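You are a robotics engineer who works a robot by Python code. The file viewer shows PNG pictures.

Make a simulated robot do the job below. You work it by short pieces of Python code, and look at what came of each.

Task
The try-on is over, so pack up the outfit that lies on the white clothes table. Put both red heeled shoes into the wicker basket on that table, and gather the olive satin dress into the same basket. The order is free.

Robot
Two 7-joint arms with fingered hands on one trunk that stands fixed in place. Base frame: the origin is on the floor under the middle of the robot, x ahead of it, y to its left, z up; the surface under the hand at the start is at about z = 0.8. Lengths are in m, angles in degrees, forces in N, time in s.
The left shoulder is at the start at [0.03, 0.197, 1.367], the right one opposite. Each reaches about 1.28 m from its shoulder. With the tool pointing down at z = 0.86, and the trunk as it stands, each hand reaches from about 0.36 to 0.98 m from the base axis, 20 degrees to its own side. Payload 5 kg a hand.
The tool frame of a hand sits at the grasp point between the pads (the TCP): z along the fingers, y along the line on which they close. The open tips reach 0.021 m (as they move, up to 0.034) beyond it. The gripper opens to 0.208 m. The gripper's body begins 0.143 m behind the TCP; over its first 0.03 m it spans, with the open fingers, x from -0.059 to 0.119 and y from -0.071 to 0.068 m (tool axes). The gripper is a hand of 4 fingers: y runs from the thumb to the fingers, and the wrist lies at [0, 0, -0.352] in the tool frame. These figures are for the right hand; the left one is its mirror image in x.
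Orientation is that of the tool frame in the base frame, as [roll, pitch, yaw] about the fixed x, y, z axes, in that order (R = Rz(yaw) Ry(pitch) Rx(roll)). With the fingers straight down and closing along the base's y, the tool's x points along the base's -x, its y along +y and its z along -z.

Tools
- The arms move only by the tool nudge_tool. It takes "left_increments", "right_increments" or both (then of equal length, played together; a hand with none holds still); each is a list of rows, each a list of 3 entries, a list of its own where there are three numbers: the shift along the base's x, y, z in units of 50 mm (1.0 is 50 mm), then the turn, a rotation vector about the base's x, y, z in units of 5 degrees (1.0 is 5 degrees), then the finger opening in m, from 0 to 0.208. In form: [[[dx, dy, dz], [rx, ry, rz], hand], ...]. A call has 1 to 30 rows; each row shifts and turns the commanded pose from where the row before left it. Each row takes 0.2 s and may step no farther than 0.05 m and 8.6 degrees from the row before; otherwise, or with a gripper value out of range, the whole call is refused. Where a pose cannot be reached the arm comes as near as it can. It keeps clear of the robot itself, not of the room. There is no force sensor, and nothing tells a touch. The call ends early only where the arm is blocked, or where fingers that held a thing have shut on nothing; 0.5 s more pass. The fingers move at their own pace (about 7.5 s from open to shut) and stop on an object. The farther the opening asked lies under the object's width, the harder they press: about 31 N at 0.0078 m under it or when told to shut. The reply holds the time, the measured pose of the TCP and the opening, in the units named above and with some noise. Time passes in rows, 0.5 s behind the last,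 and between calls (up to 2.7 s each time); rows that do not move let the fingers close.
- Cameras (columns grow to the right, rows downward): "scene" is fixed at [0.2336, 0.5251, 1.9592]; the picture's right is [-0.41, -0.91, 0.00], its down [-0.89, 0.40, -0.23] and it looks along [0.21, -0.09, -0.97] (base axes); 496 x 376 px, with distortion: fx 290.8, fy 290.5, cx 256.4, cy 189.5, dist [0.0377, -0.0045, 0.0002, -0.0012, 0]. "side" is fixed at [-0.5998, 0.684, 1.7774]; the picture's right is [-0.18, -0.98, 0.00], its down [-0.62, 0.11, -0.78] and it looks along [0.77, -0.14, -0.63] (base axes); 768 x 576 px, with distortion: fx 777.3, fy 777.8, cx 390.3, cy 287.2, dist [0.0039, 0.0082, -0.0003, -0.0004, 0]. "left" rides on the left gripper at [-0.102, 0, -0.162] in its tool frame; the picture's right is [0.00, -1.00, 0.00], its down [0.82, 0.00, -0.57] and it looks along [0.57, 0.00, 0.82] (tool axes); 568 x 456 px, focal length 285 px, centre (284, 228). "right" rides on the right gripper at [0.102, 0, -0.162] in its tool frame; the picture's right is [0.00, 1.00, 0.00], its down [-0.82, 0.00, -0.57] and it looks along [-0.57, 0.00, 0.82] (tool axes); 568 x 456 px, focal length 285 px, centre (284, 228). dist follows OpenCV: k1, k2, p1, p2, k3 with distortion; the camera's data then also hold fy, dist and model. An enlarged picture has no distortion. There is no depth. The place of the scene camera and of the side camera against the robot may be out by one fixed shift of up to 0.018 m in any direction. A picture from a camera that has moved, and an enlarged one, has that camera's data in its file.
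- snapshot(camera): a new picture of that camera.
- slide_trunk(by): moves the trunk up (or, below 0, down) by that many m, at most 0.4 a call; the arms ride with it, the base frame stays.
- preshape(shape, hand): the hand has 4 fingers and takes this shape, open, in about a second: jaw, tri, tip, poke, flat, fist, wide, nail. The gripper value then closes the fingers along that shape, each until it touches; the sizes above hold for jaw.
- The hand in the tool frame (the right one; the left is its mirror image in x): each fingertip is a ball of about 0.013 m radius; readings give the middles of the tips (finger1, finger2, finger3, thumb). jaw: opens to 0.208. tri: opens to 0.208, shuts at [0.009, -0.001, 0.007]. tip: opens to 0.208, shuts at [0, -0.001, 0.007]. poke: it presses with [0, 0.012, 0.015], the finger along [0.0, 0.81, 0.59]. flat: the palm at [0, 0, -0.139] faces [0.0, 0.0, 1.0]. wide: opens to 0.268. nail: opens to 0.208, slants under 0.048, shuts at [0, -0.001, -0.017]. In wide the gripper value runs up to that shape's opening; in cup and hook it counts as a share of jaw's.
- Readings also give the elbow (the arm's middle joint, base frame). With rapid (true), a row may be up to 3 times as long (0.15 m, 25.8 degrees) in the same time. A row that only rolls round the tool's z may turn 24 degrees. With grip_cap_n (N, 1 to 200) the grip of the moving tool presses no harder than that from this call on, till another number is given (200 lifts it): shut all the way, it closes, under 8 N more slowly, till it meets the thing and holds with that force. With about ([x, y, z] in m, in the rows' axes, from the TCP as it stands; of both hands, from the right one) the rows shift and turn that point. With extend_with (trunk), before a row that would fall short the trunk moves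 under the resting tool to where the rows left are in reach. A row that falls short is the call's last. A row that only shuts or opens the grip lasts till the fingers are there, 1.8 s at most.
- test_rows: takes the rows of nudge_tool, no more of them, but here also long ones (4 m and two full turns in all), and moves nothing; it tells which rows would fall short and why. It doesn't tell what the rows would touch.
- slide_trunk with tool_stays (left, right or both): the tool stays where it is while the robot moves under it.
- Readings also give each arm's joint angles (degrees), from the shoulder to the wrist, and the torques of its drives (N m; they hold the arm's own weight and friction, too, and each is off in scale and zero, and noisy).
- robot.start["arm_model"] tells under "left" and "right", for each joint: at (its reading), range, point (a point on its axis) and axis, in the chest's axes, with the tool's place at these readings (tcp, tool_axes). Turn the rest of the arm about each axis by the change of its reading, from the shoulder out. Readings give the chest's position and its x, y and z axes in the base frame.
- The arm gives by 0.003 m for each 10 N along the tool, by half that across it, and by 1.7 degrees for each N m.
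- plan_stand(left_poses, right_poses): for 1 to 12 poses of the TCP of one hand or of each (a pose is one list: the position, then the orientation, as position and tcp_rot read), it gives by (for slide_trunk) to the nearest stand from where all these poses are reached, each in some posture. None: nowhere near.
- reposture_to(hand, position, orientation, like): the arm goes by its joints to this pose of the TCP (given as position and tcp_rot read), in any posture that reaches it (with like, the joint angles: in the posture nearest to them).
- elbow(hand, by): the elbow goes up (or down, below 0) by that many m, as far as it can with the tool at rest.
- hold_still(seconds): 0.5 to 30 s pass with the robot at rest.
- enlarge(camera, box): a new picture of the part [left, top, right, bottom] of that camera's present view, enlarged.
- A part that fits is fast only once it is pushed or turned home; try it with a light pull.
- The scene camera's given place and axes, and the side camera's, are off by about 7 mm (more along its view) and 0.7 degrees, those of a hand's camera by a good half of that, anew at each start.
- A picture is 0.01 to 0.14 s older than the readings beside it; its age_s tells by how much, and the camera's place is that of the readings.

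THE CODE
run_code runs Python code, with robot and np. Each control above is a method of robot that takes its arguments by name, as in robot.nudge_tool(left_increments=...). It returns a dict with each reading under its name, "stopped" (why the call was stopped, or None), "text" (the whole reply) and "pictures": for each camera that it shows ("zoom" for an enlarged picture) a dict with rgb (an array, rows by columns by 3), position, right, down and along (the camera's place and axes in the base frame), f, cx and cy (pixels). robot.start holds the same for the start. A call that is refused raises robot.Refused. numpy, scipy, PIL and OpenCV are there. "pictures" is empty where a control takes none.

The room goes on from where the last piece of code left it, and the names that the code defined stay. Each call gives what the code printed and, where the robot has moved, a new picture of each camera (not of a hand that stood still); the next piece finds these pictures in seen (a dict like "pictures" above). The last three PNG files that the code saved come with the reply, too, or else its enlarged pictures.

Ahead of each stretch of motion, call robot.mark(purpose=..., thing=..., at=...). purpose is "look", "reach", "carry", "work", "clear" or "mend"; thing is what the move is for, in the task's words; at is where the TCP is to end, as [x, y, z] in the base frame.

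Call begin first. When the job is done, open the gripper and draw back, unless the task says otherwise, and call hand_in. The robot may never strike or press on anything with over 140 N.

Request:
begin()

```text
The code runs in /workdir/runs/start0.
t: 0.0
left_position: [0.4593, 0.5455, 1.1753]
left_tcp_rot: [-179.8, -0.1, 180.0]
left_gripper_width: 0.2077
left_shape: jaw
left_fingertips: [[-0.0368, 0.1169, 0.0082], [0.0, 0.1167, 0.0083], [0.037, 0.1175, 0.008], [0.0001, -0.12, 0.0059]]
left_joint angles: [20.3, 7.5, -13.0, 114.3, -20.1, 48.8, 69.0]
left_joint torques: [-8.0, -33.03, 6.06, -16.81, -0.01, -0.15, 0.03]
left_elbow: [0.1254, 0.4, 1.7945]
right_position: [0.7522, 0.0491, 1.1566]
right_tcp_rot: [-179.9, 0.0, -179.9]
right_gripper_width: 0.2078
right_shape: jaw
right_fingertips: [[0.0366, 0.1165, 0.0091], [0.0004, 0.1159, 0.0094], [-0.0372, 0.1153, 0.0095], [0.0004, -0.1194, 0.0056]]
right_joint angles: [-19.9, 48.9, 2.3, 77.8, -23.0, 62.8, -56.3]
right_joint torques: [-12.1, -49.7, 4.73, -16.28, -0.01, -0.12, -0.14]
right_elbow: [0.3934, -0.1683, 1.6753]
trunk travel left (down, up): [-0.219, 0.271]
chest position: [0.0046, 0.0027, 1.3656]
chest axes: [[1.0, 0.0002, -0.0036], [-0.0002, 1.0, -0.002], [0.0036, 0.002, 1.0]]
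at 0 s; pictures: scene, right, left, side
```

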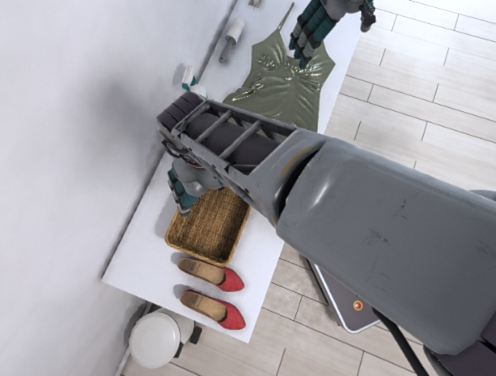

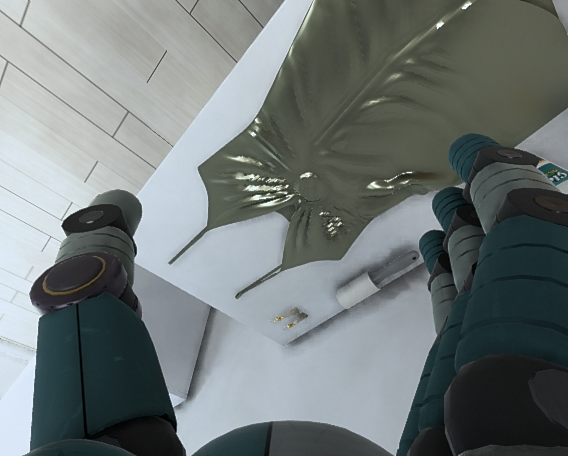

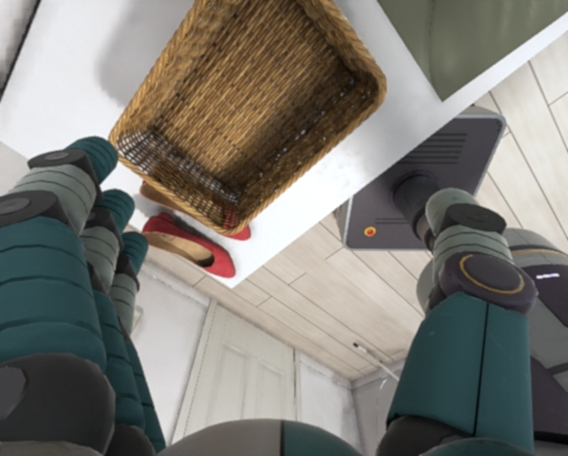

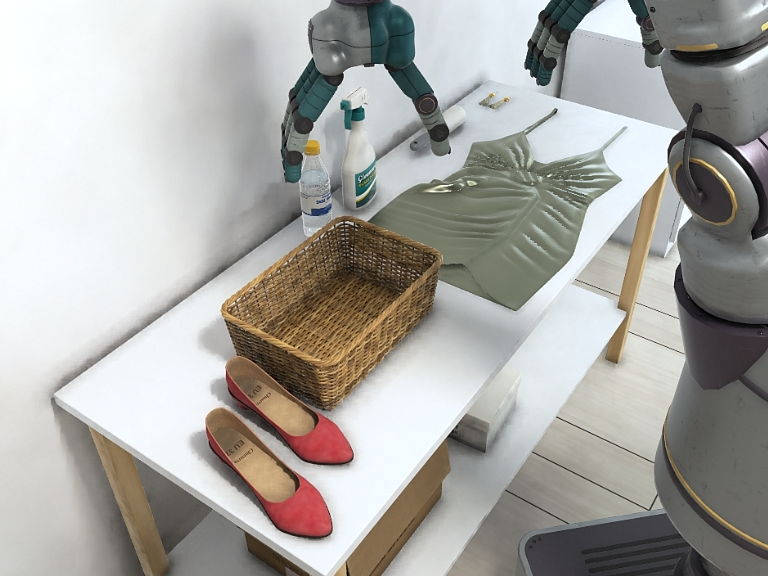

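```python
print(robot.start.keys())
print(robot.start['arm_model'])
from PIL import Image
import cv2
P0=robot.start['pictures']
for k,v in P0.items():
    print(k,{a:(b if a!='rgb' else b.shape) for a,b in v.items()})
    Image.fromarray(v['rgb']).save(f'start_{k}.png')
z1=robot.enlarge(camera='side',box=[170,330,390,550])
z2=robot.enlarge(camera='scene',box=[150,230,270,350])
z3=robot.enlarge(camera='side',box=[200,190,460,420])
for i,z in enumerate([z1,z2,z3]):
    v=z['pictures']['zoom']; print({a:(b if a!='rgb' else b.shape) for a,b in v.items()})
    Image.fromarray(v['rgb']).save(f'z{i}.png')
```

```text
dict_keys(['stopped', 'text', 't', 'left_position', 'left_tcp_rot', 'left_gripper_width', 'left_shape', 'left_fingertips', 'left_joint angles', 'left_joint torques', 'left_elbow', 'right_position', 'right_tcp_rot', 'right_gripper_width', 'right_shape', 'right_fingertips', 'right_joint angles', 'right_joint torques', 'right_elbow', 'trunk travel left (down, up)', 'chest position', 'chest axes', 'pictures', 'arm_model'])
{'left': {'at': [20.26, 7.5, -13.05, 114.3, -20.07, 48.81, 68.98], 'range': [[-129.0, 129.0], [-84.0, 118.0], [-147.0, 147.0], [2.0, 147.0], [-164.0, 164.0], [-115.0, 115.0], [-172.0, 172.0]], 'point': [[0.0257, 0.1335, -0.1651], [0.0251, 0.1942, 0.0022], [0.0422, 0.2488, 0.1338], [0.1178, 0.3965, 0.4279], [0.237, 0.4582, 0.3662], [0.4492, 0.5399, 0.17], [0.4496, 0.5401, 0.1]], 'axis': [[-0.0034, 0.341, 0.9401], [-0.3451, 0.8819, -0.3212], [-0.1191, -0.3806, -0.917], [-0.5464, 0.7963, -0.2595], [-0.7066, -0.2719, 0.6534], [-0.3589, 0.9334, 0.0003], [-0.0063, -0.0028, 1.0]], 'slides': [False, False, False, False, False, False, False], 'tcp': [0.4514, 0.5408, -0.1822], 'tool_axes': [[-1.0, -0.0002, -0.0063], [-0.0002, 1.0, 0.0028], [0.0063, 0.0028, -1.0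]]}, 'right': {'at': [-19.89, 48.86, 2.25, 77.75, -22.99, 62.83, -56.26], 'range': [[-129.0, 129.0], [-84.0, 118.0], [-147.0, 147.0], [2.0, 147.0], [-164.0, 164.0], [-115.0, 115.0], [-172.0, 172.0]], 'point': [[0.0257, -0.1382, -0.1657], [0.0251, -0.1996, 0.0014], [0.1263, -0.1976, 0.1031], [0.3888, -0.1713, 0.3139], [0.5179, -0.1053, 0.2858], [0.741, 0.0434, 0.1506], [0.7415, 0.0436, 0.0806]], 'axis': [[0.0034, 0.3448, -0.9387], [-0.3414, 0.8827, 0.323], [0.7056, 0.0136, 0.7085], [-0.3655, 0.8636, 0.3474], [0.743, 0.4955, -0.45], [-0.5555, 0.8315, -0.0015], [0.007, 0.0028, -1.0]], 'slides': [False, False, False, False, False, False, False], 'tcp': [0.7435, 0.0444, -0.2015], 'tool_axes': [[-1.0, 0.0, -0.007], [-0.0001, 1.0, 0.0028], [0.007, 0.0028, -1.0]]}}
scene {'position': array([0.2336, 0.5251, 1.9592]), 'right': array([-0.4071, -0.9134,  0.    ]), 'down': array([-0.8893,  0.3963, -0.2281]), 'along': array([ 0.2083, -0.0928, -0.9736]), 'f': 290.8, 'cx': 256.4, 'cy': 189.5, 'fy': 290.5, 'dist': array([ 0.0377, -0.0045,  0.0002, -0.0012,  0.    ]), 'model': 'radial', 'age_s': 0.05, 'rgb': (376, 496, 3)}
right {'position': array([0.6504, 0.0499, 1.319 ]), 'right': array([ 4.9e-03,  1.0e+00, -8.0e-04]), 'down': array([ 0.8205, -0.0036,  0.5716]), 'along': array([ 0.5716, -0.0035, -0.8205]), 'f': 284.8, 'cx': 284.0, 'cy': 228.0, 'age_s': 0.043, 'rgb': (456, 568, 3)}
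left {'position': array([0.5617, 0.5462, 1.3381]), 'right': array([ 0.0056, -1.    ,  0.0027]), 'down': array([-0.8198, -0.0031,  0.5727]), 'along': array([-0.5726, -0.0054, -0.8198]), 'f': 284.8, 'cx': 284.0, 'cy': 228.0, 'age_s': 0.029, 'rgb': (456, 568, 3)}
side {'position': array([-0.5998,  0.684 ,  1.7774]), 'right': array([-0.182 , -0.9833,  0.    ]), 'down': array([-0.6166,  0.1141, -0.779 ]), 'along': array([ 0.766 , -0.1418, -0.6271]), 'f': 777.3, 'cx': 390.3, 'cy': 287.2, 'fy': 777.8, 'dist': array([ 0.0039,  0.0082, -0.0003, -0.0004,  0.    ]), 'model': 'radial', 'age_s': 0.037, 'rgb': (576, 768, 3)}
{'position': array([-0.5998,  0.684 ,  1.7774]), 'right': array([-0.182 , -0.9833,  0.    ]), 'down': array([-0.6166,  0.1141, -0.779 ]), 'along': array([ 0.766 , -0.1418, -0.6271]), 'f': 2037.2, 'cx': 672.6, 'cy': -112.1, 'age_s': 0.037, 'rgb': (576, 768, 3)}
{'position': array([0.2336, 0.5251, 1.9592]), 'right': array([-0.4071, -0.9134,  0.    ]), 'down': array([-0.8893,  0.3963, -0.2281]), 'along': array([ 0.2083, -0.0928, -0.9736]), 'f': 920.0, 'cx': 393.5, 'cy': -127.5, 'age_s': 0.05, 'rgb': (375, 496, 3)}
{'position': array([-0.5998,  0.684 ,  1.7774]), 'right': array([-0.182 , -0.9833,  0.    ]), 'down': array([-0.6166,  0.1141, -0.779 ]), 'along': array([ 0.766 , -0.1418, -0.6271]), 'f': 1948.1, 'cx': 534.9, 'cy': 243.3, 'age_s': 0.037, 'rgb': (576, 768, 3)}
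at 0 s; pictures: z0.png, z1.png, z2.png
```

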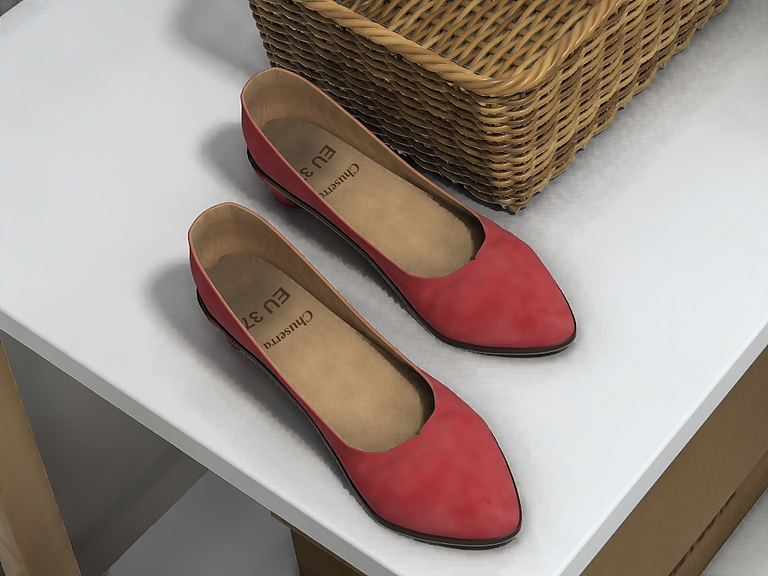

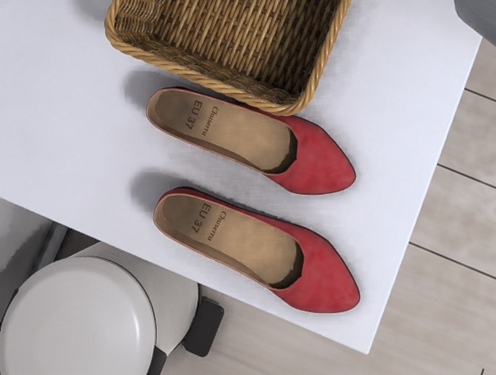

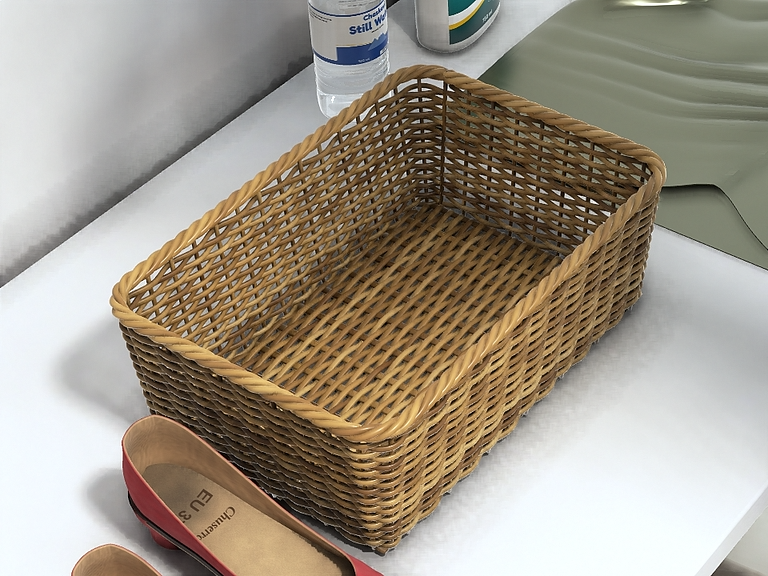

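```python
from scipy.spatial.transform import Rotation as Rot
def ray(c,u,v):
    fx=c['f']; fy=c.get('fy',fx)
    if 'dist' in c and c['dist'] is not None:
        K=np.array([[fx,0,c['cx']],[0,fy,c['cy']],[0,0,1.]])
        x,y=cv2.undistortPoints(np.array([[[u,v]]],float),K,np.array(c['dist'],float))[0,0]
    else: x,y=(u-c['cx'])/fx,(v-c['cy'])/fy
    d=x*np.array(c['right'])+y*np.array(c['down'])+np.array(c['along'])
    return np.array(c['position'],float),d/np.linalg.norm(d)
def onz(c,u,v,z):
    o,d=ray(c,u,v); return o+d*(z-o[2])/d[2]
def tri(*obs):
    A=np.zeros((3,3));b=np.zeros(3);rs=[]
    for c,u,v in obs:
        o,d=ray(c,u,v);M=np.eye(3)-np.outer(d,d);A+=M;b+=M@o;rs.append((o,M))
    p=np.linalg.solve(A,b)
    return p.round(4),[round(float(np.linalg.norm(M@(p-o))),4) for o,M in rs]
def proj(c,p):
    q=np.array(p,float)-c['position']; x=q@c['right'];y=q@c['down'];z=q@c['along']
    x/=z;y/=z
    if 'dist' in c and c['dist'] is not None:
        k1,k2,p1,p2,k3=c['dist'];r2=x*x+y*y;s=1+k1*r2+k2*r2*r2
        x,y=x*s+2*p1*x*y+p2*(r2+2*x*x),y*s+p1*(r2+2*y*y)+2*p2*x*y
    return np.array([c['f']*x+c['cx'],c.get('fy',c['f'])*y+c['cy']])
Z1,Z2,Z3=[z['pictures']['zoom'] for z in (z1,z2,z3)]
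sc,sd,cl,cr=P0['scene'],P0['side'],P0['left'],P0['right']
print('table corner near', tri((Z2,368,353),(cl,232,288)))
print('table corner far', tri((sc,102,280),(sd,54,396)))
print('table corner far right', tri((cr,286,344),(sd,490,81)))
print('toe1 (near basket)', tri((Z2,355,180),(Z1,572,342)))
print('toe2', tri((Z2,359,299),(Z1,517,535)))
print('heel top1', tri((Z2,148,103),(Z1,256,74)))
print('heel top2', tri((Z2,155,210),(Z1,205,209)))
print('throat1', tri((Z2,295,162),(Z1,473,260)))
print('throat2', tri((Z2,299,277),(Z1,419,433)))
print('basket corners', tri((Z2,297,110),(Z3,385,432),(cl,230,232)), tri((Z2,110,40),(Z3,118,302),(cl,112,137)), tri((Z3,659,165),(cl,384,85)))
print('dress', tri((sd,517,310),(cl,443,101)), tri((sd,556,110),(cr,237,297),(sc,293,3)),tri((sd,626,128),(cr,170,263)))
for n,b in dict(a=('side',[350,90,650,320]),b=('scene',[160,0,360,150]),c=('side',[280,70,480,250])).items():
    v=robot.enlarge(camera=b[0],box=b[1])['pictures']['zoom']; globals()['Z'+n]=v
    Image.fromarray(v['rgb']).save(f'z{n}.png')
```

```text
table corner near (array([-0.0289,  0.6804,  0.7846]), [0.0054, 0.0054])
table corner far (array([0.396 , 1.0787, 0.8124]), [0.0026, 0.0026])
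table corner far right (array([1.3204, 0.0517, 0.8851]), [0.0007, 0.0007])
toe1 (near basket) (array([0.1557, 0.6063, 0.8292]), [0.0027, 0.0027])
toe2 (array([0.0353, 0.6536, 0.8274]), [0.0028, 0.0028])
heel top1 (array([0.3286, 0.7749, 0.9112]), [0.0045, 0.0045])
heel top2 (array([0.2207, 0.8062, 0.9135]), [0.0049, 0.0049])
throat1 (array([0.2035, 0.6581, 0.8577]), [0.0037, 0.0037])
throat2 (array([0.0884, 0.7006, 0.8571]), [0.0044, 0.0044])
basket corners (array([0.2623, 0.6288, 0.933 ]), [0.0075, 0.0111, 0.0117]) (array([0.422 , 0.7865, 0.928 ]), [0.0143, 0.0092, 0.0122]) (array([0.5023, 0.4013, 0.9307]), [0.0135, 0.0135])
dress (array([0.461 , 0.2546, 0.8107]), [0.0136, 0.0136]) (array([ 1.1732, -0.0752,  0.8627]), [0.0111, 0.0119, 0.01]) (array([ 1.0626, -0.2175,  0.8511]), [0.0163, 0.0163])
at 0 s; pictures: za.png, zb.png, zc.png
```

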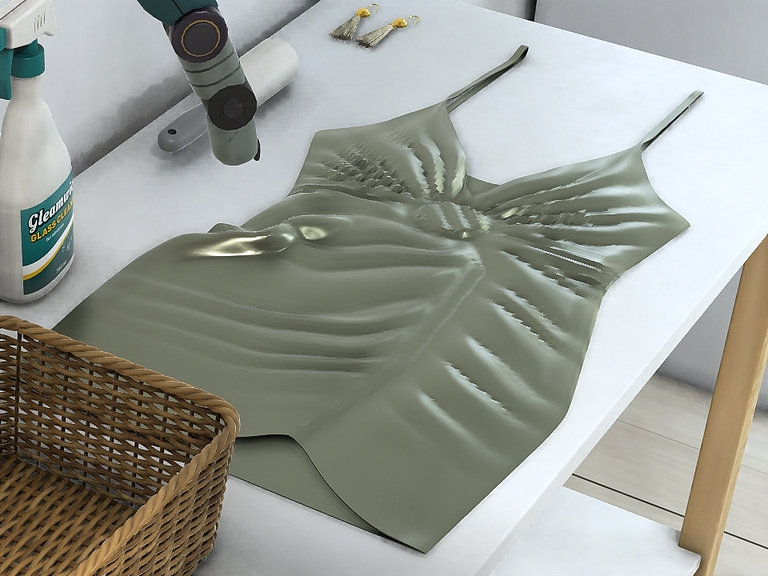

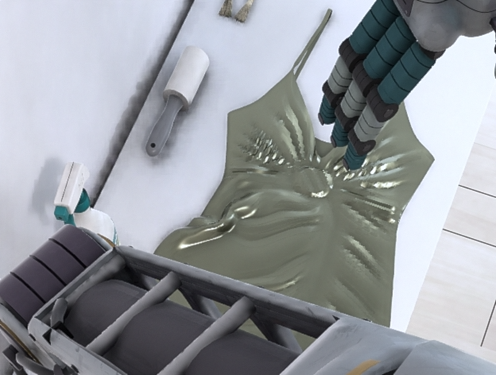

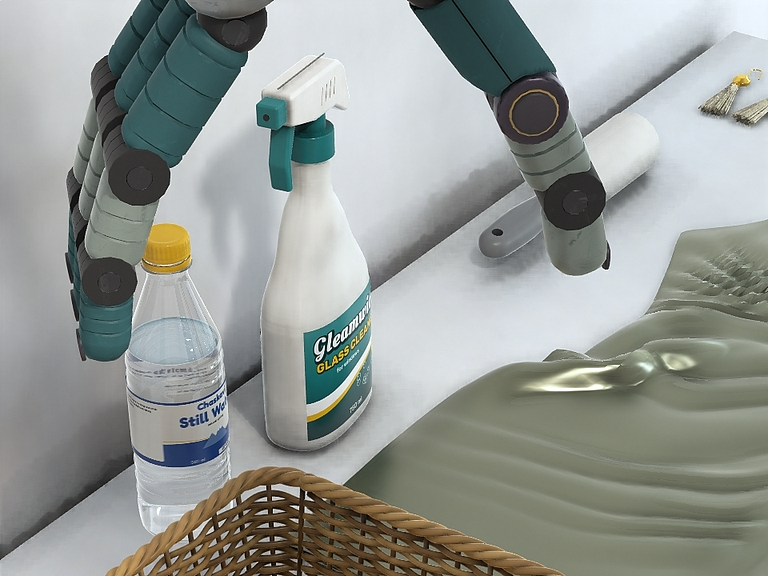

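```python
def zoom(cam,box,name=None):
    v=robot.enlarge(camera=cam,box=box)['pictures']['zoom']
    if name: Image.fromarray(v['rgb']).save(name+'.png')
    return v
R1=zoom('right',[150,130,400,360],'r1')
R2=zoom('right',[290,0,568,220],'r2')
L1=zoom('left',[90,100,310,300],'l1')
```

```text
at 0 s; pictures: r1.png, r2.png, l1.png
```

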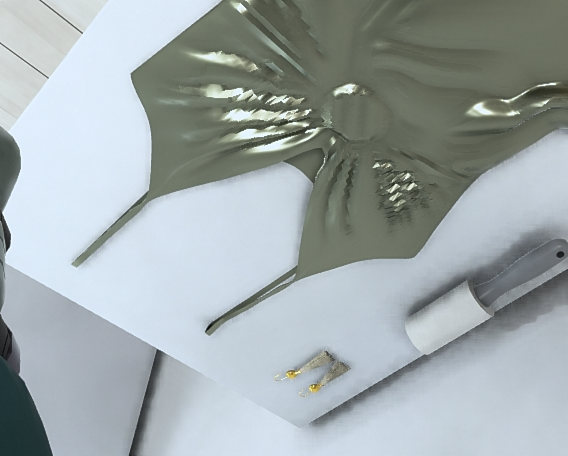

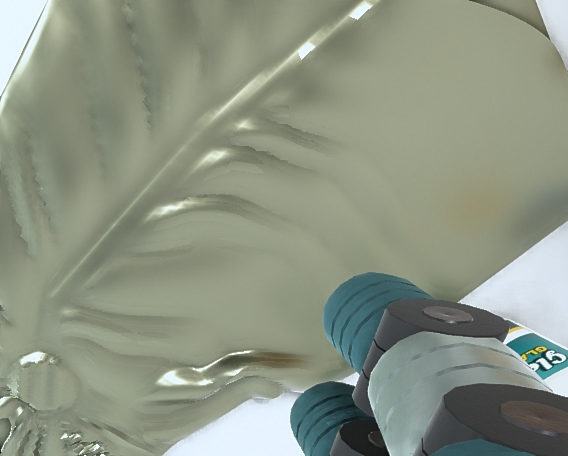

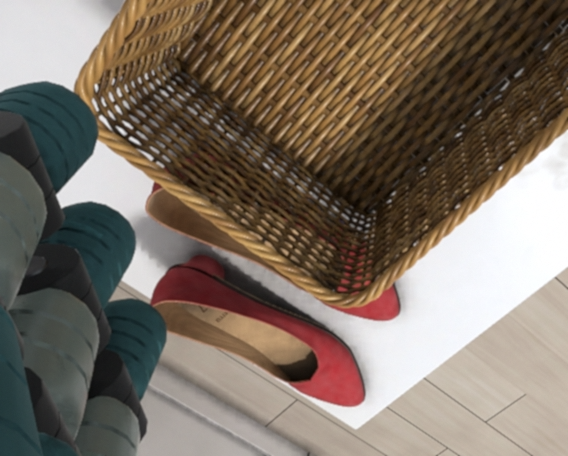

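```python
L2=zoom('left',[290,0,568,220],'l2')
S1=zoom('side',[460,0,700,180],'s1')
C1=zoom('scene',[140,150,280,270],'c1')
```

```text
at 0 s; pictures: l2.png, s1.png, c1.png
```

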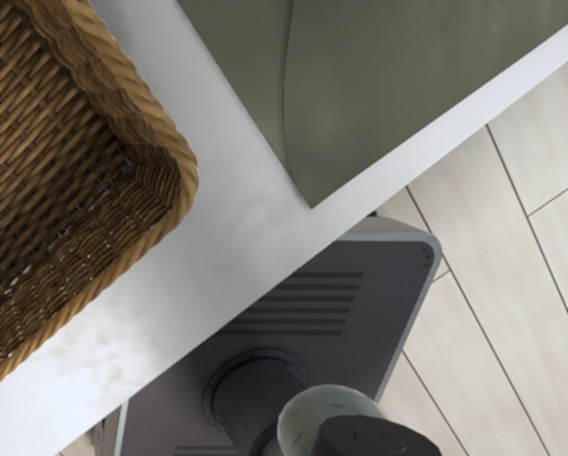

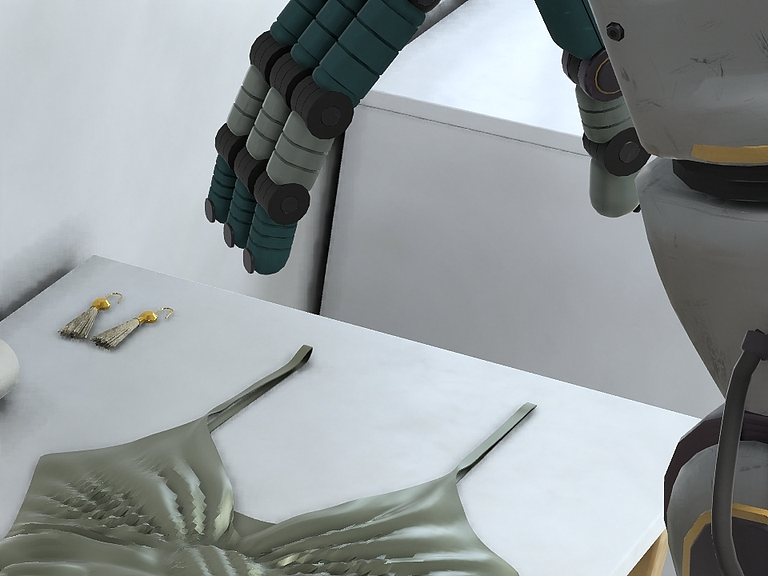

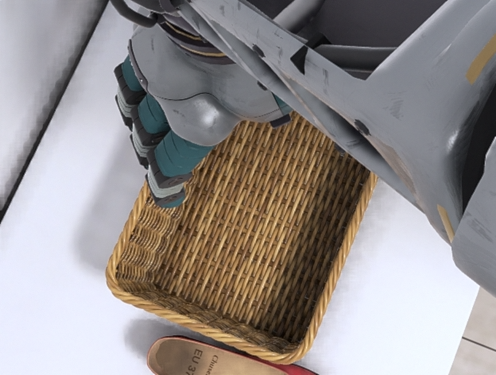

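```python
from scipy.optimize import least_squares
S0=robot.start
def Rm(e): return Rot.from_euler('xyz',e,degrees=True).as_matrix()
def tips(s,h): return np.array(s[h+'_position'])+np.array(s[h+'_fingertips'])@Rm(s[h+'_tcp_rot']).T
for c,m in [(sc,'scene'),(Z2,'scene'),(Zb,'scene'),(C1,'scene'),(sd,'side'),(Z1,'side'),(Z3,'side'),(Za,'side'),(Zc,'side'),(S1,'side'),(cl,'left'),(L1,'left'),(L2,'left'),(cr,'right'),(R1,'right'),(R2,'right')]: c['m']=m
tl,tr=tips(S0,'left'),tips(S0,'right')
print([proj(S1,p).round() for p in tr],[proj(Zc,p).round() for p in tl],[proj(Zb,p).round() for p in tr],[proj(C1,p).round() for p in tl])
known=[(tr[0],S1,268,254),(tr[3],S1,614,194),(tl[0],Zc,103,335),(tl[3],Zc,578,247),(tr[0],Zb,354,160),(tr[1],Zb,340,138),(tr[2],Zb,327,116)]
# name: (height above table or None, obs)
pts={
'tc_near':(0,[(Z2,368,353),(L1,356,429)]),
'tc_far':(0,[(sc,102,280),(sd,54,396)]),
'tc_fr':(0,[(R1,301,427),(S1,94,255)]),
'ear1':(0.006,[(R1,314,388),(S1,101,303)]),
'ear2':(0.006,[(R1,291,374),(S1,148,317)]),
'strapL':(None,[(R1,209,331),(S1,307,348),(Zb,330,10)]),
'strapR':(None,[(R1,74,264),(S1,531,405)]),
'armR':(0.003,[(R1,131,74),(Za,690,225),(Zb,434,159)]),
'armL':(None,[(R1,414,257),(Za,316,132),(Zb,228,112)]),
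'hole':(None,[(R1,560,254),(Zc,497,232),(Zb,153,145)]),
'hem':(0.002,[(L2,312,208),(Za,425,553)]),
'throat2':(None,[(Z2,299,277),(Z1,419,433),(L1,317,368)]),
'throat1':(None,[(Z2,295,162),(Z1,473,260)]),
'E1':(None,[(Z2,199,105),(Z1,326,153)]),
'E2':(None,[(Z2,207,208),(Z1,281,296)]),
}
mounts=['scene','side','left','right']
def corr(c,x):
    i=mounts.index(c['m']); d=dict(c)
    B=np.array([c['right'],c['down'],c['along']]).T
    t=B@x[6*i:6*i+3]; Bn=B@Rot.from_rotvec(x[6*i+3:6*i+6]).as_matrix()
    d['position']=np.array(c['position'])+t+(x[24:27] if i<2 else 0)
    d['right'],d['down'],d['along']=Bn.T
    return d
def solve(pts,known,verbose=True):
    names=list(pts)
    x0=np.r_[np.zeros(27),0.8,np.concatenate([tri(*pts[n][1])[0] for n in names])]
    def res(x):
        r=[]
        for i in range(4):
            s=1 if i<2 else 0.55
            r+=list(x[6*i:6*i+3]/(np.array([.004,.004,.007])*s))+list(x[6*i+3:6*i+6]/(np.radians(.5)*s))
        r+=list(x[24:27]/0.008)
        for p,c,u,v in known:
            r+=list((proj(corr(c,x),p)-[u,v])/c['f']*np.linalg.norm(p-c['position'])/0.002)
        for j,n in enumerate(names):
            p=x[28+3*j:31+3*j]
            if pts[n][0] is not None: r.append((p[2]-x[27]-pts[n][0])/0.002)
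            for c,u,v in pts[n][1]:
                r+=list((proj(corr(c,x),p)-[u,v])/np.hypot(1.2,c['f']*0.0015))
        return np.array(r)
    s=least_squares(res,x0,loss='soft_l1')
    x=s.x
    if verbose:
        print('cost',s.cost,'n',len(s.fun),'max',abs(s.fun).max())
        for i,m in enumerate(mounts): print(m,x[6*i:6*i+3].round(4),np.degrees(x[6*i+3:6*i+6]).round(2))
        cov=np.linalg.inv(s.jac.T@s.jac); sg=np.sqrt(np.diag(cov))
        print('shift',x[24:27].round(4),'table',x[27].round(4),sg[27].round(4))
        for j,n in enumerate(names): print(n,x[28+3*j:31+3*j].round(4),sg[28+3*j:31+3*j].round(4))
    return x
X=solve(pts,known)
```

```text
[array([233., 279.]), array([214., 254.]), array([196., 229.]), array([580., 218.])] [array([ 55., 284.]), array([ 60., 321.]), array([ 64., 360.]), array([541., 271.])] [array([342., 167.]), array([330., 144.]), array([318., 121.]), array([493.,  78.])] [array([132., 125.]), array([146., 162.]), array([160., 201.]), array([391.,  57.])]
cost 35.19899104134813 n 118 max 18.32666206627018
scene [ 0.0016 -0.0005  0.007 ] [-0.03 -0.64 -0.04]
side [-0.0033 -0.0001 -0.005 ] [-0.42 -0.52  0.1 ]
left [-0.0007  0.0011 -0.0041] [-0.22 -0.14 -0.03]
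right [-0.0012  0.0006 -0.0034] [-0.23 -0.4   0.2 ]
shift [-0.0013  0.0043 -0.0021] table 0.8002 0.005
tc_near [-0.0202  0.6861  0.8003] [0.0061 0.0039 0.0053]
tc_far [0.3959 1.1027 0.7996] [0.0067 0.0067 0.0053]
tc_fr [1.4674 0.0346 0.8006] [0.0109 0.0048 0.0054]
ear1 [1.3603 0.0561 0.8061] [0.0094 0.0043 0.0053]
ear2 [1.3274 0.023  0.8061] [0.009  0.0043 0.0053]
strapL [ 1.2213 -0.0827  0.8187] [0.0102 0.005  0.0082]
strapR [ 1.1159 -0.2401  0.8034] [0.0111 0.0074 0.0097]
armR [ 0.8678 -0.1235  0.803 ] [0.0043 0.0039 0.005 ]
armL [1.1073 0.1771 0.8042] [0.0067 0.0034 0.0063]
hole [1.0757 0.3341 0.8365] [0.0059 0.0034 0.0057]
hem [0.457  0.2656 0.8025] [0.004  0.0035 0.0049]
throat2 [0.0978 0.7167 0.8246] [0.0044 0.0034 0.0051]
throat1 [0.2074 0.6756 0.8373] [0.0049 0.0033 0.0064]
E1 [0.3128 0.7567 0.8353] [0.005  0.0037 0.0065]
E2 [0.2016 0.7887 0.8358] [0.0052 0.0037 0.0066]
at 0 s; pictures: none, as the robot has not moved
```

```python
known[2]=(tl[2],Zc,103,335)
known.append((tl[2],C1,171,194))
X=solve(pts,known)
ZT=X[27]
K=lambda c: corr(c,X)
def ktri(*obs): return tri(*[(K(c),u,v) for c,u,v in obs])
print('toe1 (near basket)', ktri((Z2,355,180),(Z1,572,342)), onz(K(Z2),355,180,0.808))
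print('toe2', ktri((Z2,359,299),(Z1,517,535)), onz(K(Z2),359,299,0.808))
print('heel top1', ktri((Z2,148,103),(Z1,256,74)))
print('heel top2', ktri((Z2,155,210),(Z1,205,209)))
print('basket corners', ktri((Z2,297,110),(Z3,385,432),(L1,347,300)), ktri((Z2,110,40),(Z3,118,302),(L1,84,88)), ktri((Z3,659,165),(L2,192,180)))
def ortho(c,z,x0,x1,y0,y1,s=1000,grid=0.1):
    xs=np.arange(x1,x0,-1/s); ys=np.arange(y1,y0,-1/s)
    G=np.stack(list(np.meshgrid(xs,ys,indexing='ij'))+[np.full((len(xs),len(ys)),z)],-1)
    uv=proj(c,G.reshape(-1,3)).reshape(2,len(xs),len(ys)).astype(np.float32)
    im=cv2.remap(c['rgb'],uv[0],uv[1],cv2.INTER_CUBIC)
    if grid:
      for gx in np.arange(np.ceil(x0/grid)*grid,x1,grid):
        r=int(round((x1-gx)*s)); cv2.line(im,(0,r),(im.shape[1],r),(0,160,255),1); cv2.putText(im,'%.2f'%gx,(2,r-2),0,0.4,(255,0,0),1)
      for gy in np.arange(np.ceil(y0/grid)*grid,y1,grid):
        r=int(round((y1-gy)*s)); cv2.line(im,(r,0),(r,im.shape[0]),(0,160,255),1); cv2.putText(im,'%.2f'%gy,(r+2,12),0,0.4,(255,0,0),1)
    return im
Image.fromarray(ortho(K(sd),0.802,-0.1,1.5,-0.45,1.15,600)).save('o1.png')
Image.fromarray(ortho(K(Z2),0.835,-0.05,0.45,0.5,0.95,1800,0.05)).save('o2.png')
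Image.fromarray(ortho(K(Z3),0.915,0.2,0.8,0.3,0.9,1400,0.05)).save('o3.png')
```

```text
cost 15.711530050385615 n 120 max 5.399020272520679
scene [0.0009 0.0001 0.0051] [ 0.03 -0.45 -0.17]
side [-0.0024  0.     -0.0032] [-0.39 -0.43 -0.04]
left [-0.0004  0.0013 -0.004 ] [-0.3  -0.07 -0.05]
right [-0.0014  0.0006 -0.0034] [-0.22 -0.5   0.12]
shift [-0.0022  0.0064 -0.0032] table 0.8001 0.0047
tc_near [-0.0224  0.6848  0.8001] [0.0044 0.0031 0.0051]
tc_far [0.3928 1.1001 0.7995] [0.006  0.0053 0.0051]
tc_fr [1.4675 0.0335 0.8005] [0.0105 0.0048 0.0051]
ear1 [1.3603 0.055  0.806 ] [0.0091 0.0042 0.0051]
ear2 [1.3276 0.0219 0.806 ] [0.0087 0.0042 0.0051]
strapL [ 1.2225 -0.0841  0.8181] [0.0098 0.005  0.0079]
strapR [ 1.1157 -0.2411  0.8042] [0.0109 0.0073 0.0095]
armR [ 0.868  -0.1249  0.803 ] [0.0042 0.0038 0.0048]
armL [1.1077 0.1761 0.8033] [0.0064 0.0033 0.006 ]
hole [1.076  0.3334 0.8353] [0.0056 0.0032 0.0054]
hem [0.4562 0.2645 0.8024] [0.004  0.0034 0.0047]
throat2 [0.0962 0.7151 0.8247] [0.0034 0.0025 0.0048]
throat1 [0.2051 0.6743 0.8379] [0.0035 0.0024 0.0056]
E1 [0.3103 0.7553 0.8356] [0.0037 0.0027 0.0057]
E2 [0.1992 0.7871 0.8364] [0.0037 0.0027 0.0058]
toe1 (near basket) (array([0.1571, 0.6217, 0.8088]), [0.0, 0.0]) [0.1571021  0.62178877 0.808     ]
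toe2 (array([0.0351, 0.669 , 0.807 ]), [0.0001, 0.0001]) [0.03532168 0.66897424 0.808     ]
heel top1 (array([0.3309, 0.7932, 0.8923]), [0.0016, 0.0016])
heel top2 (array([0.2215, 0.8242, 0.8953]), [0.0019, 0.0019])
basket corners (array([0.258 , 0.6416, 0.9253]), [0.0018, 0.0046, 0.0052]) (array([0.4182, 0.802 , 0.9164]), [0.0086, 0.0045, 0.0064]) (array([0.4967, 0.4103, 0.9236]), [0.0018, 0.0018])
at 0 s; pictures: o1.png, o2.png, o3.png
```

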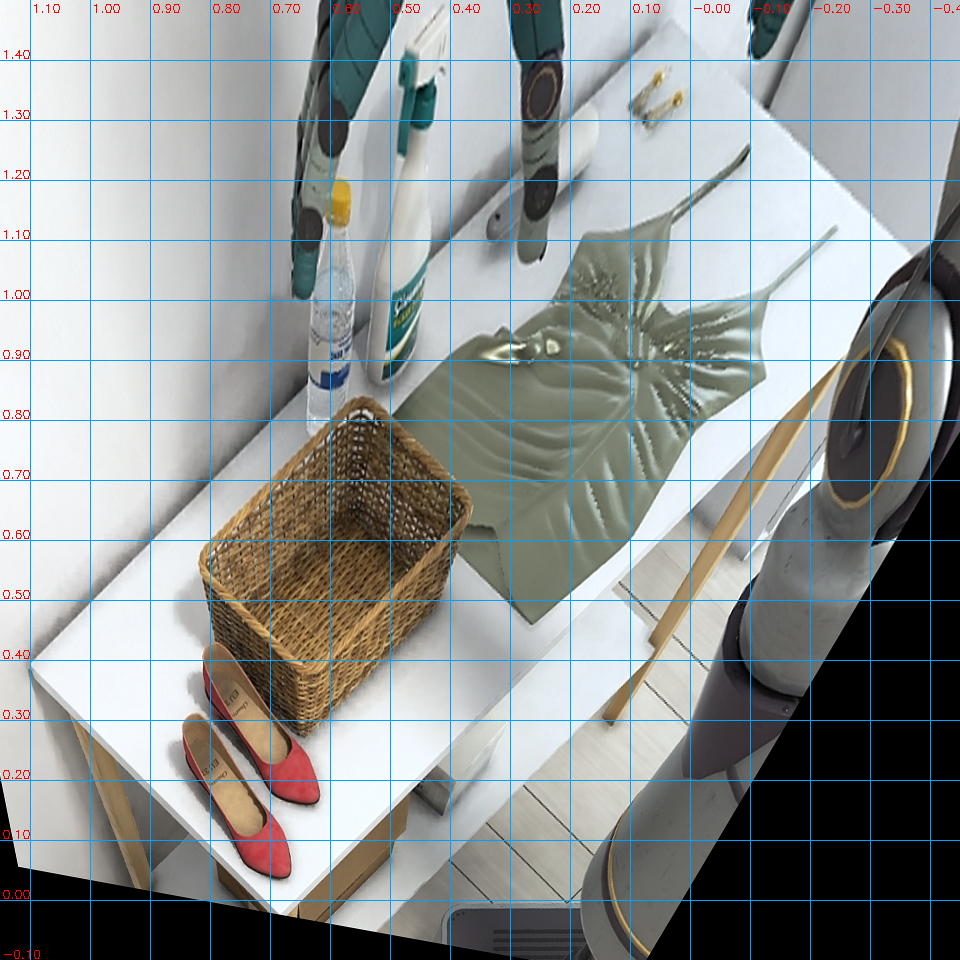

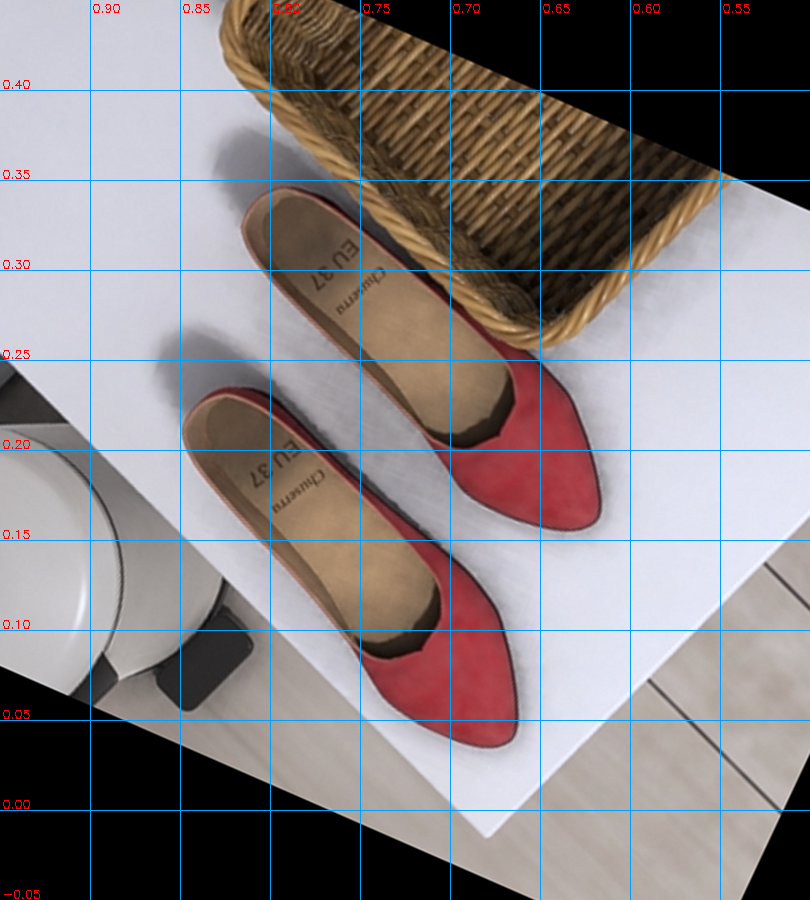

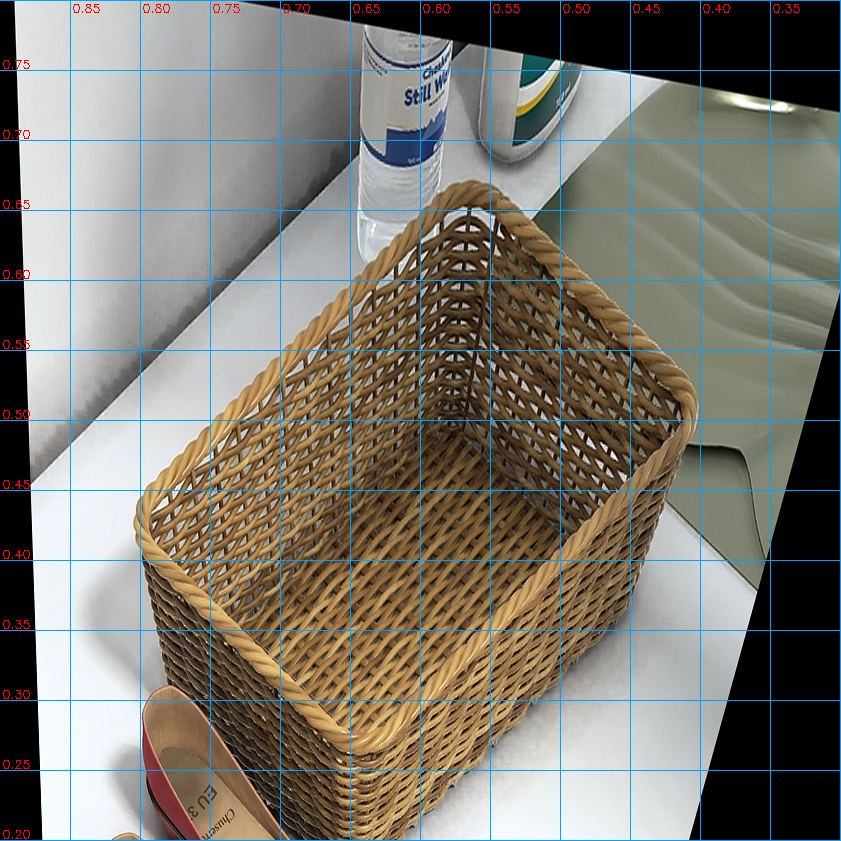

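```python
def zoom(cam,box,name=None):
    v=robot.enlarge(camera=cam,box=box)['pictures']['zoom']; v['m']=cam
    if name: Image.fromarray(v['rgb']).save(name+'.png')
    return v
s2=np.sqrt(.5)
def ab(p): return np.array([(p[0]-p[1])*s2,(p[0]+p[1])*s2,p[2]])
def xy(a,b,z): return np.array([(a+b)*s2,(b-a)*s2,z])
A1=zoom('scene',[170,243,254,306]); A2=zoom('scene',[170,278,254,341])
B1=zoom('side',[205,348,369,471]); B2=zoom('side',[175,400,367,544])
def up(v,k,name): Image.fromarray(cv2.resize(v['rgb'],None,fx=k,fy=k,interpolation=cv2.INTER_CUBIC)).save(name+'.png')
def orthoab(c,z,a0,a1,b0,b1,s=1000,grid=0.1):
    As=np.arange(a0,a1,1/s); Bs=np.arange(b1,b0,-1/s)
    Bm,Am=np.meshgrid(Bs,As,indexing='ij')
    G=np.stack([(Am+Bm)*s2,(Bm-Am)*s2,np.full(Am.shape,z)],-1)
    uv=proj(c,G.reshape(-1,3)).reshape(2,*Am.shape).astype(np.float32)
    im=cv2.remap(c['rgb'],uv[0],uv[1],cv2.INTER_CUBIC)
    if grid:
      o=im.copy()
      for g in np.arange(np.ceil(b0/grid)*grid,b1,grid):
        r=int(round((b1-g)*s)); cv2.line(o,(0,r),(im.shape[1],r),(0,160,255),1); cv2.putText(o,'%.2f'%g,(2,r-2),0,0.4,(0,0,255),1)
      for g in np.arange(np.ceil(a0/grid)*grid,a1,grid):
        r=int(round((g-a0)*s)); cv2.line(o,(r,0),(r,im.shape[0]),(0,160,255),1); cv2.putText(o,'%.2f'%g,(r+2,12),0,0.4,(0,0,255),1)
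      im=cv2.addWeighted(im,.35,o,.65,0)
    return im
Image.fromarray(np.vstack([cv2.resize(v['rgb'],None,fx=2,fy=2,interpolation=cv2.INTER_CUBIC)[80:680] for v in (A1,A2)])).save('a.png')
up(B1,1,'b1');up(B2,1,'b2')
```

```text
at 0 s; pictures: a.png, b1.png, b2.png
```

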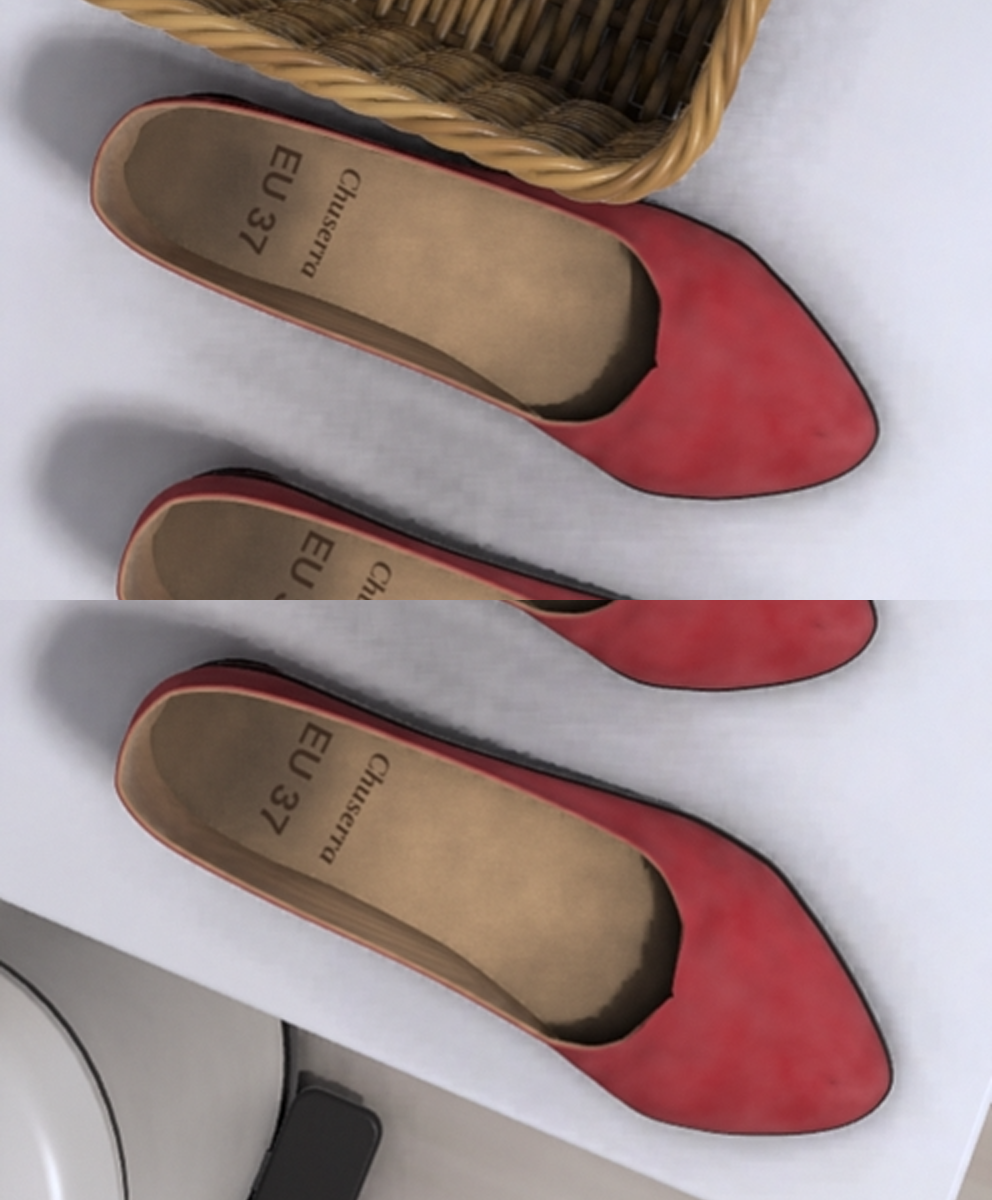

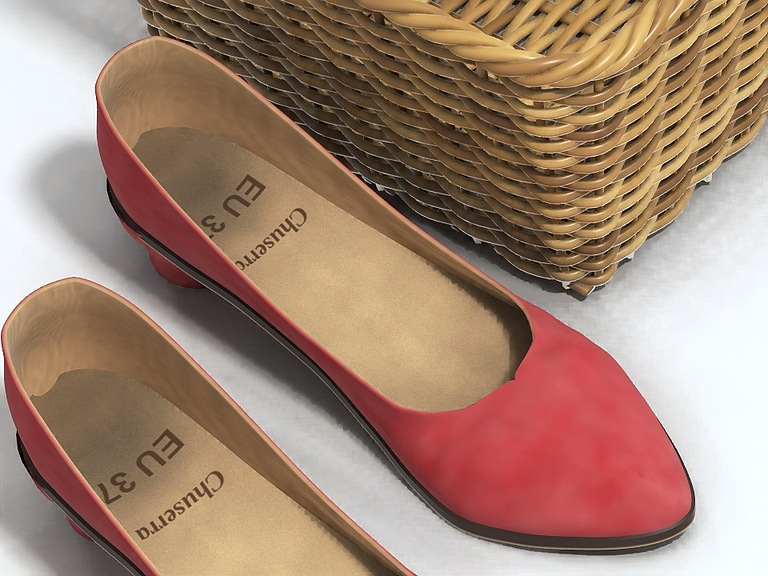

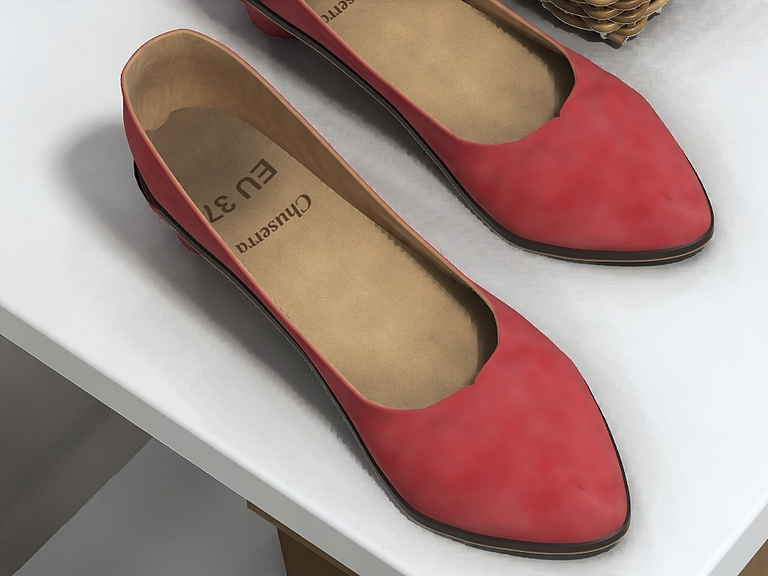

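```python
def a1(u,v): return (A1,(u+.5)/2-.5,(v+80+.5)/2-.5)
def a2(u,v): return (A2,(u+.5)/2-.5,(v-600+80+.5)/2-.5)
def curve(obs,c2,poly,zr=(0.79,0.95)):
    poly=np.array(poly,float); pp=np.concatenate([np.linspace(poly[i],poly[i+1],60) for i in range(len(poly)-1)])
    best=None
    for z in np.arange(*zr,0.0005):
        p=onz(K(obs[0]),obs[1],obs[2],z); d=np.linalg.norm(pp-proj(K(c2),p),axis=1).min()
        if best is None or d<best[0]: best=(d,p)
    return ab(best[1]).round(4),round(best[0],1)
print('shoe1 -a wall')
for u,v in [(95,205),(130,245),(200,282),(280,318),(360,350),(440,382),(520,413),(580,423)]:
    print(curve(a1(u,v),B1,[(110,62),(97,88),(103,115),(130,155),(180,210),(240,272),(300,330),(350,375),(400,405),(440,411),(480,402)]))
print('shoe1 +a wall')
for u,v in [(130,110),(200,100),(280,116),(360,138),(440,164),(520,194),(600,228),(650,270)]:
    print(curve(a1(u,v),B1,[(110,62),(130,44),(157,37),(190,45),(230,72),(280,112),(340,162),(400,215),(460,258),(510,296),(530,325),(530,345)]))
print('shoe2 -a wall')
for u,v in [(118,785),(160,838),(230,885),(300,920),(380,958),(460,996),(540,1036),(590,1046)]:
    print(curve(a2(u,v),B2,[(135,52),(123,75),(130,110),(160,160),(200,212),(250,275),(300,338),(340,380),(365,401),(400,409),(430,405)]))
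print('shoe2 +a wall')
for u,v in [(165,695),(230,690),(300,710),(380,738),(460,768),(540,802),(620,836),(670,880)]:
    print(curve(a2(u,v),B2,[(135,52),(155,37),(182,30),(215,42),(260,78),(310,128),(360,180),(410,230),(460,272),(490,305),(498,340)]))
print('E1',ab(ktri(a1(287,158),(B1,251,189))[0]),'C1',ab(ktri(a1(350,178),(B1,298,217))[0]),'throat',ab(ktri(a1(657,366),(B1,515,379))[0]))
print('E2',ab(ktri(a2(317,737),(B2,261,172))[0]),'C2',ab(ktri(a2(380,762),(B2,304,202))[0]),'a',ab(ktri(a2(326,856),(B2,241,248))[0]),'throat',ab(ktri(a2(673,996),(B2,474,384))[0]))
print('basket foot',ab(onz(K(B1),583,298,0.8)),ab(onz(K(Z3),638,308,0.8)))
im=np.hstack([orthoab(K(C1),0.922,-0.32,0.12,0.58,0.92,1400,0.05),orthoab(K(cl),0.922,-0.32,0.12,0.58,0.92,1400,0.05)])
im2=np.hstack([orthoab(K(Z3),0.922,-0.32,0.12,0.58,0.92,1400,0.05),orthoab(K(cl),0.808,-0.32,0.12,0.58,0.92,1400,0.05)])
Image.fromarray(np.vstack([im,im2])).save('o1.png')
Image.fromarray(orthoab(K(Z2),0.815,-0.52,-0.22,0.45,0.85,2200,0.05)).save('o2.png')
H1=zoom('side',[260,0,480,200],'h1')
```

```text
shoe1 -a wall
(array([-0.3418,  0.7925,  0.8865]), np.float64(2.1))
(array([-0.3492,  0.7791,  0.8815]), np.float64(0.4))
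(array([-0.3527,  0.7573,  0.8705]), np.float64(0.2))
(array([-0.3549,  0.7325,  0.8595]), np.float64(0.3))
(array([-0.3562,  0.7078,  0.848 ]), np.float64(0.6))
(array([-0.3571,  0.6825,  0.8385]), np.float64(0.5))
(array([-0.3573,  0.6564,  0.833 ]), np.float64(0.2))
(array([-0.3532,  0.638 ,  0.833 ]), np.float64(0.3))
shoe1 +a wall
(array([-0.313 ,  0.7945,  0.8855]), np.float64(0.2))
(array([-0.3033,  0.7776,  0.8785]), np.float64(0.2))
(array([-0.2997,  0.7554,  0.867 ]), np.float64(0.4))
(array([-0.2978,  0.732 ,  0.8555]), np.float64(0.4))
(array([-0.2968,  0.7076,  0.844 ]), np.float64(0.2))
(array([-0.2967,  0.6818,  0.8365]), np.float64(0.0))
(array([-0.2975,  0.655 ,  0.8315]), np.float64(0.1))
(array([-0.304 ,  0.6361,  0.8245]), np.float64(0.2))
shoe2 -a wall
(array([-0.4389,  0.7397,  0.887 ]), np.float64(2.9))
(array([-0.4486,  0.723 ,  0.8825]), np.float64(0.4))
(array([-0.4552,  0.7002,  0.8725]), np.float64(0.4))
(array([-0.4588,  0.6785,  0.8625]), np.float64(0.4))
(array([-0.4626,  0.6536,  0.85  ]), np.float64(0.4))
(array([-0.4663,  0.6281,  0.8385]), np.float64(0.5))
(array([-0.4692,  0.6017,  0.8325]), np.float64(0.4))
(array([-0.4662,  0.5865,  0.833 ]), np.float64(0.5))
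shoe2 +a wall
(array([-0.4112,  0.7373,  0.887 ]), np.float64(0.1))
(array([-0.4041,  0.7211,  0.881 ]), np.float64(0.3))
(array([-0.4033,  0.7009,  0.8725]), np.float64(0.4))
(array([-0.4039,  0.6771,  0.861 ]), np.float64(0.4))
(array([-0.4051,  0.6527,  0.849 ]), np.float64(0.5))
(array([-0.4069,  0.6271,  0.8395]), np.float64(0.5))
(array([-0.4081,  0.6011,  0.833 ]), np.float64(0.2))
(array([-0.4155,  0.5824,  0.826 ]), np.float64(0.1))
E1 [-0.3132483   0.75448294  0.8341    ] C1 [-0.3119048   0.73404755  0.831     ] throat [-0.32859252  0.62190041  0.8356    ]
E2 [-0.41535452  0.6986215   0.8352    ] C2 [-0.4152131   0.67769114  0.8319    ] a [-0.44554798  0.68186307  0.8331    ] throat [-0.44342666  0.56830172  0.8357    ]
basket foot [-0.26365983  0.64655303  0.8       ] [0.04228464 0.64120434 0.8       ]
at 0 s; pictures: o1.png, o2.png, h1.png
```

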